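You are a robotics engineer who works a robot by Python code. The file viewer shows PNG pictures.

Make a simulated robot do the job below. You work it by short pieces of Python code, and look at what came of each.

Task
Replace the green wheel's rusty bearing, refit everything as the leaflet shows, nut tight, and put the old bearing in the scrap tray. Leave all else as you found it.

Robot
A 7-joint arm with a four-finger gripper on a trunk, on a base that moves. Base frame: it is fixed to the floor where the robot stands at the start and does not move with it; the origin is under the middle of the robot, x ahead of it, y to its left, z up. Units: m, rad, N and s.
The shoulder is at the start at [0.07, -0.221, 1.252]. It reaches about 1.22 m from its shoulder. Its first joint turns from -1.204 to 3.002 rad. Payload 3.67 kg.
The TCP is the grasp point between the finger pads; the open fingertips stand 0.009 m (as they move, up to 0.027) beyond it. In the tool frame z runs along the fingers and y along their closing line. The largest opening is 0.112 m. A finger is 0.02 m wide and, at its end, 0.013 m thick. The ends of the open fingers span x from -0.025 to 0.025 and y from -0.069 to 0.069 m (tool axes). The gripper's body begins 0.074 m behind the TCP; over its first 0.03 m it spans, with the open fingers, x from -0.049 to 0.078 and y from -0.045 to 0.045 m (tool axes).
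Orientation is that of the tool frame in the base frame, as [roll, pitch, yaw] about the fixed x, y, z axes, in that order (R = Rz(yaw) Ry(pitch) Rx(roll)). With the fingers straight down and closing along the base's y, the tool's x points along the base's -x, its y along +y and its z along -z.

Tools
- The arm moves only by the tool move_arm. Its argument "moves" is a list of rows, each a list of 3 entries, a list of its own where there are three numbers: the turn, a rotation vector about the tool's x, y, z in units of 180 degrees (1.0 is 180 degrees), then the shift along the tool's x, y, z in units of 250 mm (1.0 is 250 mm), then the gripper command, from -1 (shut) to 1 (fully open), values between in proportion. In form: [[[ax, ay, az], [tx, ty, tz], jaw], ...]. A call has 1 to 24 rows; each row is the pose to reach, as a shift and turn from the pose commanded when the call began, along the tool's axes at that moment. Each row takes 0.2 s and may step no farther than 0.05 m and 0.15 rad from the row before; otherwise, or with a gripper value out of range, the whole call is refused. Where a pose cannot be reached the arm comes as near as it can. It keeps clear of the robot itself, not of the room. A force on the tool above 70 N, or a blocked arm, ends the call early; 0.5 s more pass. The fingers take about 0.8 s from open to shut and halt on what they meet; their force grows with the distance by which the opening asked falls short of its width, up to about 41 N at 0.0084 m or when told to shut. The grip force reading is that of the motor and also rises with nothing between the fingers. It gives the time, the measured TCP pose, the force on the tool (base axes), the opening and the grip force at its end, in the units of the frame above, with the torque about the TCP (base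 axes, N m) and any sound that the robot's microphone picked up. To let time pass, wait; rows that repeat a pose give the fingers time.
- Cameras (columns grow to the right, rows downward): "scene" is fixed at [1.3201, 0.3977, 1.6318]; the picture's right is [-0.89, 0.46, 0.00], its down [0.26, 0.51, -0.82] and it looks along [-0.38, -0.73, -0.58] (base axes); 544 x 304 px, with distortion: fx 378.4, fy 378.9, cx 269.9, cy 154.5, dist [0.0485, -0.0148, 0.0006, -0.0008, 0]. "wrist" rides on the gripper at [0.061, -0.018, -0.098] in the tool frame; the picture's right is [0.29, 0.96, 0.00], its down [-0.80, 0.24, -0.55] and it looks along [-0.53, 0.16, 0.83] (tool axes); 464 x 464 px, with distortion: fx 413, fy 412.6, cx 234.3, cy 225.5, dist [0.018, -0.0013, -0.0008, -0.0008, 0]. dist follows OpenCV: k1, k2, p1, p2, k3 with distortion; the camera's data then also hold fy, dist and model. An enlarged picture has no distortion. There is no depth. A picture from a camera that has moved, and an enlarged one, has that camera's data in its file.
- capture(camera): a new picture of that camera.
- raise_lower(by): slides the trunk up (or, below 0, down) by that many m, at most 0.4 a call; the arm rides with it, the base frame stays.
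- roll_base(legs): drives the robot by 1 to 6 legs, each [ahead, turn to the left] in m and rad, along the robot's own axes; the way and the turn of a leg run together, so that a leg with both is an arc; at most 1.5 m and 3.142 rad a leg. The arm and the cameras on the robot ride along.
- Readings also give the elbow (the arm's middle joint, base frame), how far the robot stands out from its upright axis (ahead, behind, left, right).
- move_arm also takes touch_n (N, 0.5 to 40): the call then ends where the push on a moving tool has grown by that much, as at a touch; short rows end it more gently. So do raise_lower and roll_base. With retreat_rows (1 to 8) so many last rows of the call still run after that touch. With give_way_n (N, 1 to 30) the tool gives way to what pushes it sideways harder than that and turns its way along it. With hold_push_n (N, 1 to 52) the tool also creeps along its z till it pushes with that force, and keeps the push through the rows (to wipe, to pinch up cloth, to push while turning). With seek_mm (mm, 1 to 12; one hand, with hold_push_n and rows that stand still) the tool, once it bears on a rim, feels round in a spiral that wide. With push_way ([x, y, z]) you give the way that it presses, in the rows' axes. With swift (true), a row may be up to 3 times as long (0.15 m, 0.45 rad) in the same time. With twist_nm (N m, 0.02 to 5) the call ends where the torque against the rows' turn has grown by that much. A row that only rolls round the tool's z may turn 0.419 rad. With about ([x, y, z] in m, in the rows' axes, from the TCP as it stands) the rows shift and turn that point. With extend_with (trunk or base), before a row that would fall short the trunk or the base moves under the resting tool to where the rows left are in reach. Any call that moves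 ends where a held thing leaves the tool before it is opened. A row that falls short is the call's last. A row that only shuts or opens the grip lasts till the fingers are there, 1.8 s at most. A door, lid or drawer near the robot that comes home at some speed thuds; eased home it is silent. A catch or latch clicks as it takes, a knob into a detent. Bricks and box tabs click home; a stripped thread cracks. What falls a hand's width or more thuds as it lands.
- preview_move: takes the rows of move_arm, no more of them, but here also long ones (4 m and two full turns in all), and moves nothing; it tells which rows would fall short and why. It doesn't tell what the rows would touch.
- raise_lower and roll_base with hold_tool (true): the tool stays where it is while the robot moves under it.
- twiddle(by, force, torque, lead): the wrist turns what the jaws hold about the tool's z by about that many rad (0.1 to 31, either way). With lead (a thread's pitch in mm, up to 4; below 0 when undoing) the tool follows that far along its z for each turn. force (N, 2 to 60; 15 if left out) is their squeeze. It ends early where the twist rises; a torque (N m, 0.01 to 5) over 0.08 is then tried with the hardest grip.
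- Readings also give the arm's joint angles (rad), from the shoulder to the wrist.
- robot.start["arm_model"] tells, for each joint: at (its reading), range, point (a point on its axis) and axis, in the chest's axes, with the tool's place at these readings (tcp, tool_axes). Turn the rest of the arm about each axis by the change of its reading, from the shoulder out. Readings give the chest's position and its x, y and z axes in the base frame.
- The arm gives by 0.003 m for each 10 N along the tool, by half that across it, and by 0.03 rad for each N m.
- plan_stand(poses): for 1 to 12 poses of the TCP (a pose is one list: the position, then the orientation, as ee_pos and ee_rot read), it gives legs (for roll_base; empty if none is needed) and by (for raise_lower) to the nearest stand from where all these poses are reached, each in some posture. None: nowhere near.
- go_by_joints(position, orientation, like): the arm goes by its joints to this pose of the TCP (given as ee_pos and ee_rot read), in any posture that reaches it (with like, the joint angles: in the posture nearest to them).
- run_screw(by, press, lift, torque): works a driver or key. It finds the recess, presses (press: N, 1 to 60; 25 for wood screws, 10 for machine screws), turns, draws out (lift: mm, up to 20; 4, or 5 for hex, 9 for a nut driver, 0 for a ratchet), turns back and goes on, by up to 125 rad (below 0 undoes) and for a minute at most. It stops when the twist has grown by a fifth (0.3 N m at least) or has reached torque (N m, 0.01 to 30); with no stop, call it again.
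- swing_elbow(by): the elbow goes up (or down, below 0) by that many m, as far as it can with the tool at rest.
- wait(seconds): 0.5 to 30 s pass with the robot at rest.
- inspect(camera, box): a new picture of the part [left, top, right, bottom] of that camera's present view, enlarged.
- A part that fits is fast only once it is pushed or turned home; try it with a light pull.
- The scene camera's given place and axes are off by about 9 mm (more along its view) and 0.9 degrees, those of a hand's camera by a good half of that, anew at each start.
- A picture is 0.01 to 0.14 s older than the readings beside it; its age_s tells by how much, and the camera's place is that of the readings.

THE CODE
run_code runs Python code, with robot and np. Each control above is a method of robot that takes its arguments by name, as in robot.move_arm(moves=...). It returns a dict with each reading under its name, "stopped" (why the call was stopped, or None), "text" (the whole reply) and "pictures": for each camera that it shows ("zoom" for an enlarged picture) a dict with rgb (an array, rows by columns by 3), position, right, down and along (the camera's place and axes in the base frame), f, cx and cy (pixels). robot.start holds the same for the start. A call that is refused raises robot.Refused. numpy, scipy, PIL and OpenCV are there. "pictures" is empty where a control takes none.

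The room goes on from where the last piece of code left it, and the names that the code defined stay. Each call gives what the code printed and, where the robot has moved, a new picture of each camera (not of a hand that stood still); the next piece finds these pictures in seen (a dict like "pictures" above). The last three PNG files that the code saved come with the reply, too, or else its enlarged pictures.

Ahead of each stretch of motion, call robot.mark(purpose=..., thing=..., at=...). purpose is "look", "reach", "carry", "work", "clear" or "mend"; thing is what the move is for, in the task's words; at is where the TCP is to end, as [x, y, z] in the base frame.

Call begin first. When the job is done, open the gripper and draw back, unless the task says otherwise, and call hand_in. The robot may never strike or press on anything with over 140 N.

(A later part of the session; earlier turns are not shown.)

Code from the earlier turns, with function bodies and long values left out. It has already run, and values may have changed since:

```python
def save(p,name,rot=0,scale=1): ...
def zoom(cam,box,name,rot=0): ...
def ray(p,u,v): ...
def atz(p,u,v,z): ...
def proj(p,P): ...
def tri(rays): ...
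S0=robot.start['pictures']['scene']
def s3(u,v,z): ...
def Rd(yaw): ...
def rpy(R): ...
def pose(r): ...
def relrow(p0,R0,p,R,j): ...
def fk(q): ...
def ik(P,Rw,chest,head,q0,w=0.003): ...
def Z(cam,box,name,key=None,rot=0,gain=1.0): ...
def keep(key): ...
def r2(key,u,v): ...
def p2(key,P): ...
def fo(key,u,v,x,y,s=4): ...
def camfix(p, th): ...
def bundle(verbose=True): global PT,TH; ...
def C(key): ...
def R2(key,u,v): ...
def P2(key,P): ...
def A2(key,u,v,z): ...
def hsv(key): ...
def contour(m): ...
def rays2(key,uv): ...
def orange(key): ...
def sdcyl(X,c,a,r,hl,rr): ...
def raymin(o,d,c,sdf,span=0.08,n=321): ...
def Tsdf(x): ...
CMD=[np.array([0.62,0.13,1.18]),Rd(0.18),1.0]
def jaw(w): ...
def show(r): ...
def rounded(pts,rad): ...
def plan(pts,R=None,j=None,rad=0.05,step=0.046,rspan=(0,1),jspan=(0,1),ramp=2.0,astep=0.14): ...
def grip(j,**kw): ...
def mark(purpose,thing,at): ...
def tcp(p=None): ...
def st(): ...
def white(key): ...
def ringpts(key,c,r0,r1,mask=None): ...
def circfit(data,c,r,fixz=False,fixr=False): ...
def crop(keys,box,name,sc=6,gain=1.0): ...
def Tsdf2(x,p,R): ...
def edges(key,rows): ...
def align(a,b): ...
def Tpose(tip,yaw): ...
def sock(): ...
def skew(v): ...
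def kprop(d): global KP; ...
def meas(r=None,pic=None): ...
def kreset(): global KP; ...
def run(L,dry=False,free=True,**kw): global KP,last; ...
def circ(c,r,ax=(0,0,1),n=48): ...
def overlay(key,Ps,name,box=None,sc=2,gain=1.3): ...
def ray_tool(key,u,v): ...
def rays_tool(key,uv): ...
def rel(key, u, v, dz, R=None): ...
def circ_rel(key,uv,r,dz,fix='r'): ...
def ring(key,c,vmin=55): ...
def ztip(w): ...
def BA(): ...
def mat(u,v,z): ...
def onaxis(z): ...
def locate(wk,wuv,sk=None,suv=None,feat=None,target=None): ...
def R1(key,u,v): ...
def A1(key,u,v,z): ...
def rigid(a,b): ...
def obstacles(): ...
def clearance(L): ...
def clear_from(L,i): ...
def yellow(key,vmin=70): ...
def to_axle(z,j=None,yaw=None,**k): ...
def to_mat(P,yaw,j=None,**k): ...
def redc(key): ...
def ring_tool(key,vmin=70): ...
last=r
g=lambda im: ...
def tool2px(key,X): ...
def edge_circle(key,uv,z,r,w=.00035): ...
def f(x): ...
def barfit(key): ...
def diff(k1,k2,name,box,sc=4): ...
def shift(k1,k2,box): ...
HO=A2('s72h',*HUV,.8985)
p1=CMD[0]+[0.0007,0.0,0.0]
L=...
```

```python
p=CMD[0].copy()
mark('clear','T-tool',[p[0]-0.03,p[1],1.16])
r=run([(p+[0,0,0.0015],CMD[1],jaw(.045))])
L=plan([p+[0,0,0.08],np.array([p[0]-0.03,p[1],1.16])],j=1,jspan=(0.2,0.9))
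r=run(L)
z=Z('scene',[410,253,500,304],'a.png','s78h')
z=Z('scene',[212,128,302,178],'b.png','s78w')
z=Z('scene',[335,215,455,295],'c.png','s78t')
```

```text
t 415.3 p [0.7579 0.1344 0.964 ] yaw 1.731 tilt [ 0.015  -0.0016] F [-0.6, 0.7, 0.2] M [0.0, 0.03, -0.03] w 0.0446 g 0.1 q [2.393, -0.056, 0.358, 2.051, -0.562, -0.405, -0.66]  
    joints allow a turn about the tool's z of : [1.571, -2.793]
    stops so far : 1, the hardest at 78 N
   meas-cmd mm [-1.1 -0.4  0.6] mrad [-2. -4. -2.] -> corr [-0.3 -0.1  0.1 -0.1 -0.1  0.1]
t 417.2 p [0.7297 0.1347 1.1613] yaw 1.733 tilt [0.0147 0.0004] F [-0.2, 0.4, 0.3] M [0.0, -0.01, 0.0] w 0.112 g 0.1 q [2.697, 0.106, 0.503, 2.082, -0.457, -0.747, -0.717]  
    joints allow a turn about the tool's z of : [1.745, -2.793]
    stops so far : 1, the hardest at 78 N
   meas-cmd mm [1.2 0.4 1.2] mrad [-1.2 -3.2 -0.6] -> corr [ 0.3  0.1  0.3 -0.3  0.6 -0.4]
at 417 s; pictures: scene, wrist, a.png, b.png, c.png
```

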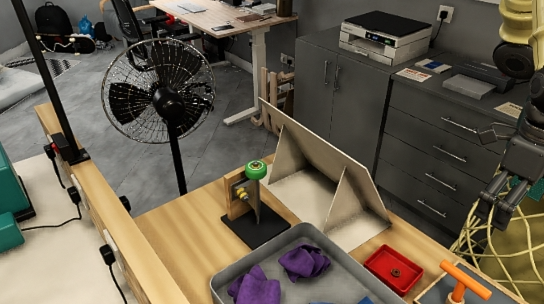

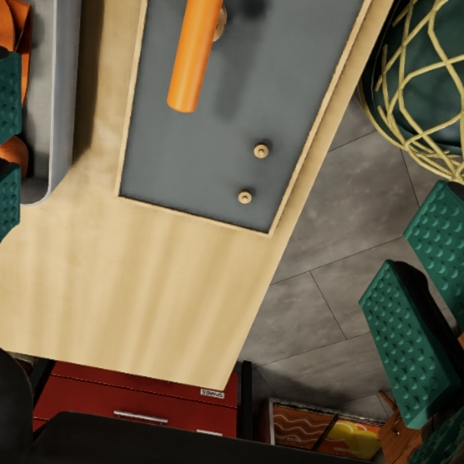

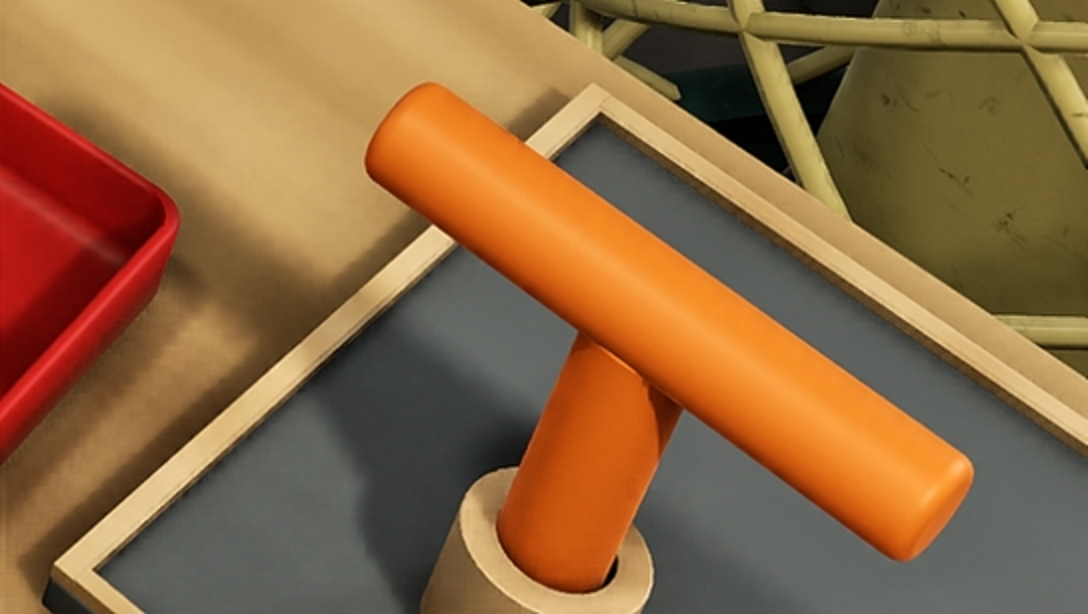

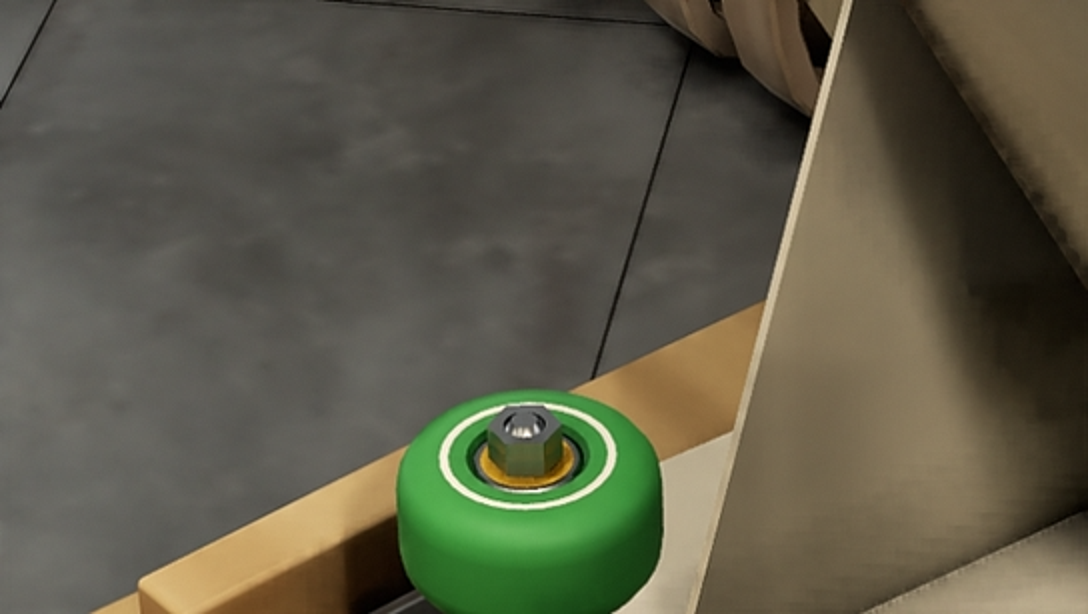

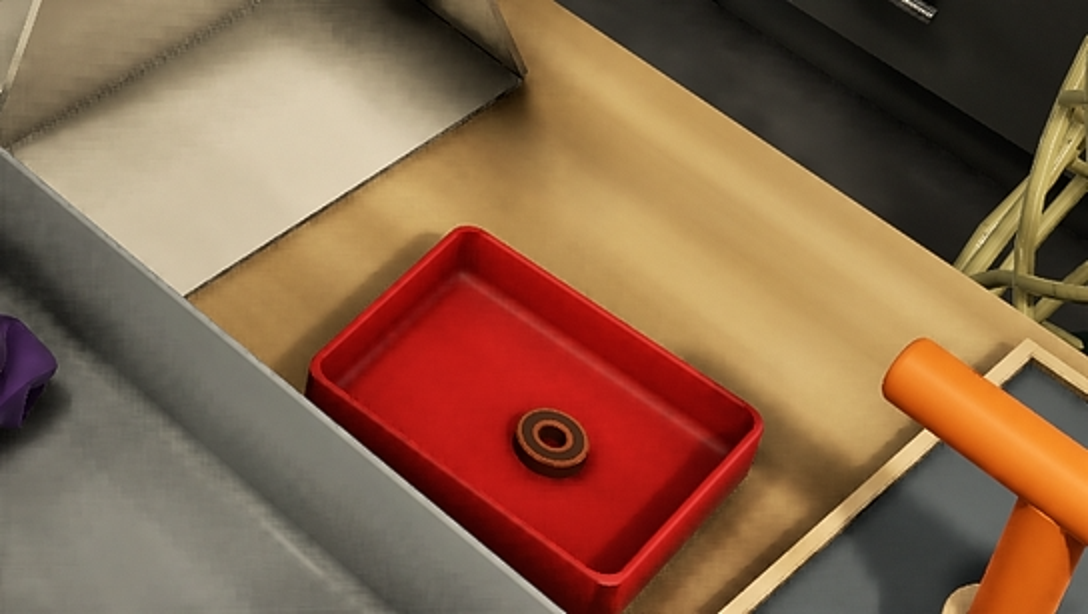

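```python
from PIL import Image
a=S0['rgb'] if isinstance(S0,dict) else S0
b=robot.capture(camera='scene')['pictures']['scene']['rgb']
a=np.asarray(a);b=np.asarray(b)
im=np.vstack([a[80:,180:],b[80:,180:]]).astype(np.uint8)
Image.fromarray(im).resize((im.shape[1]*3,im.shape[0]*3),Image.LANCZOS).save('a.png')
```

```text
at 417 s; pictures: a.png
```

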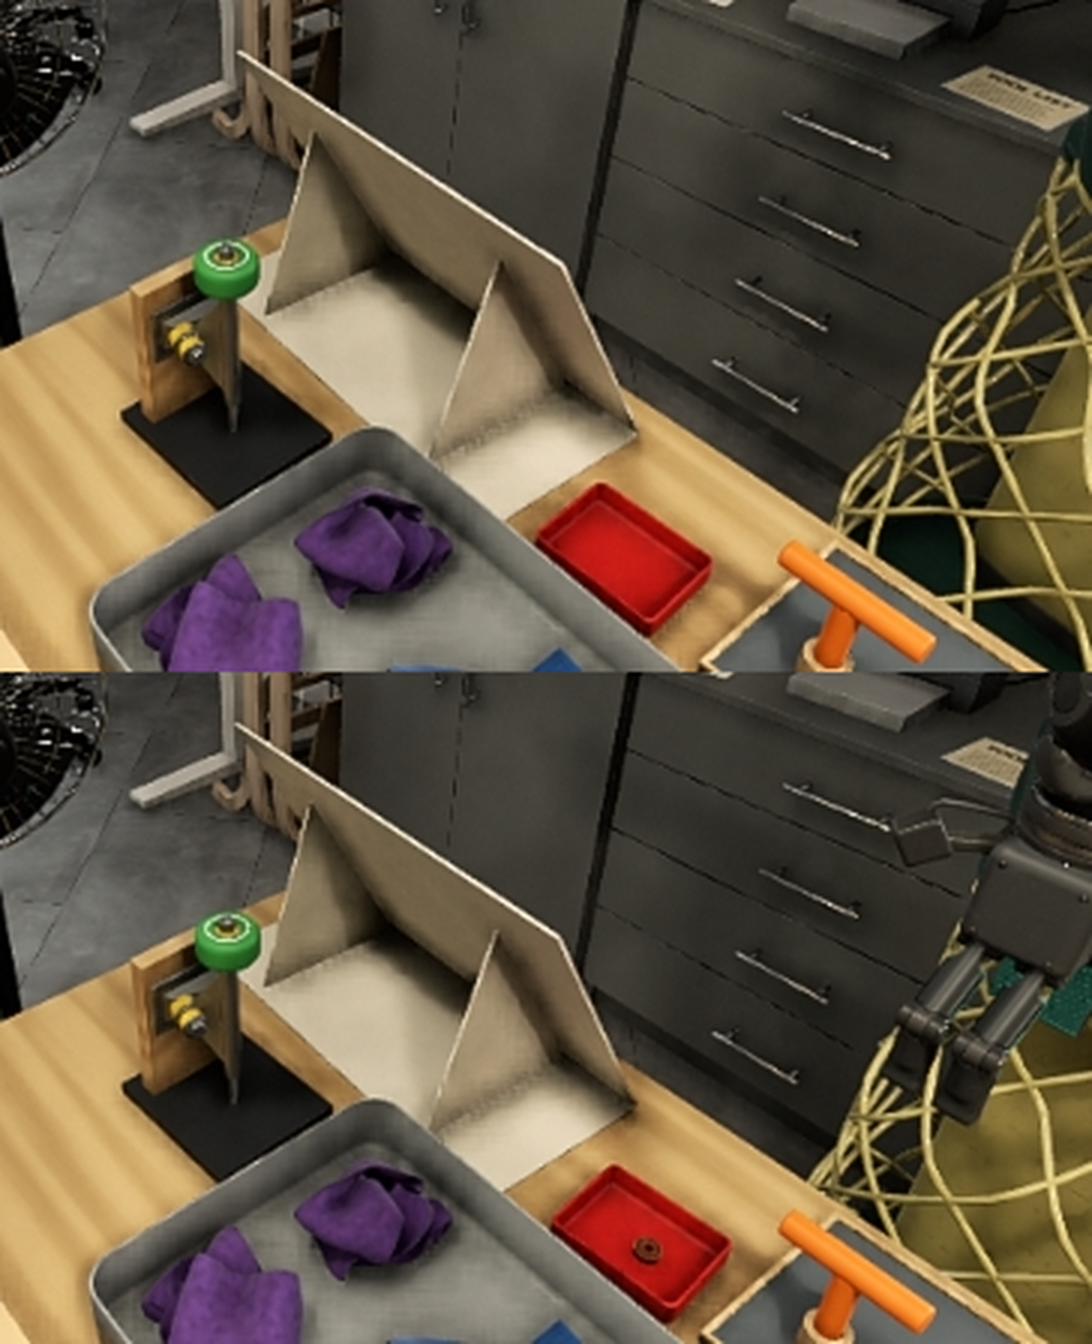

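Request:
hand_in()

```text
Handed in.
```

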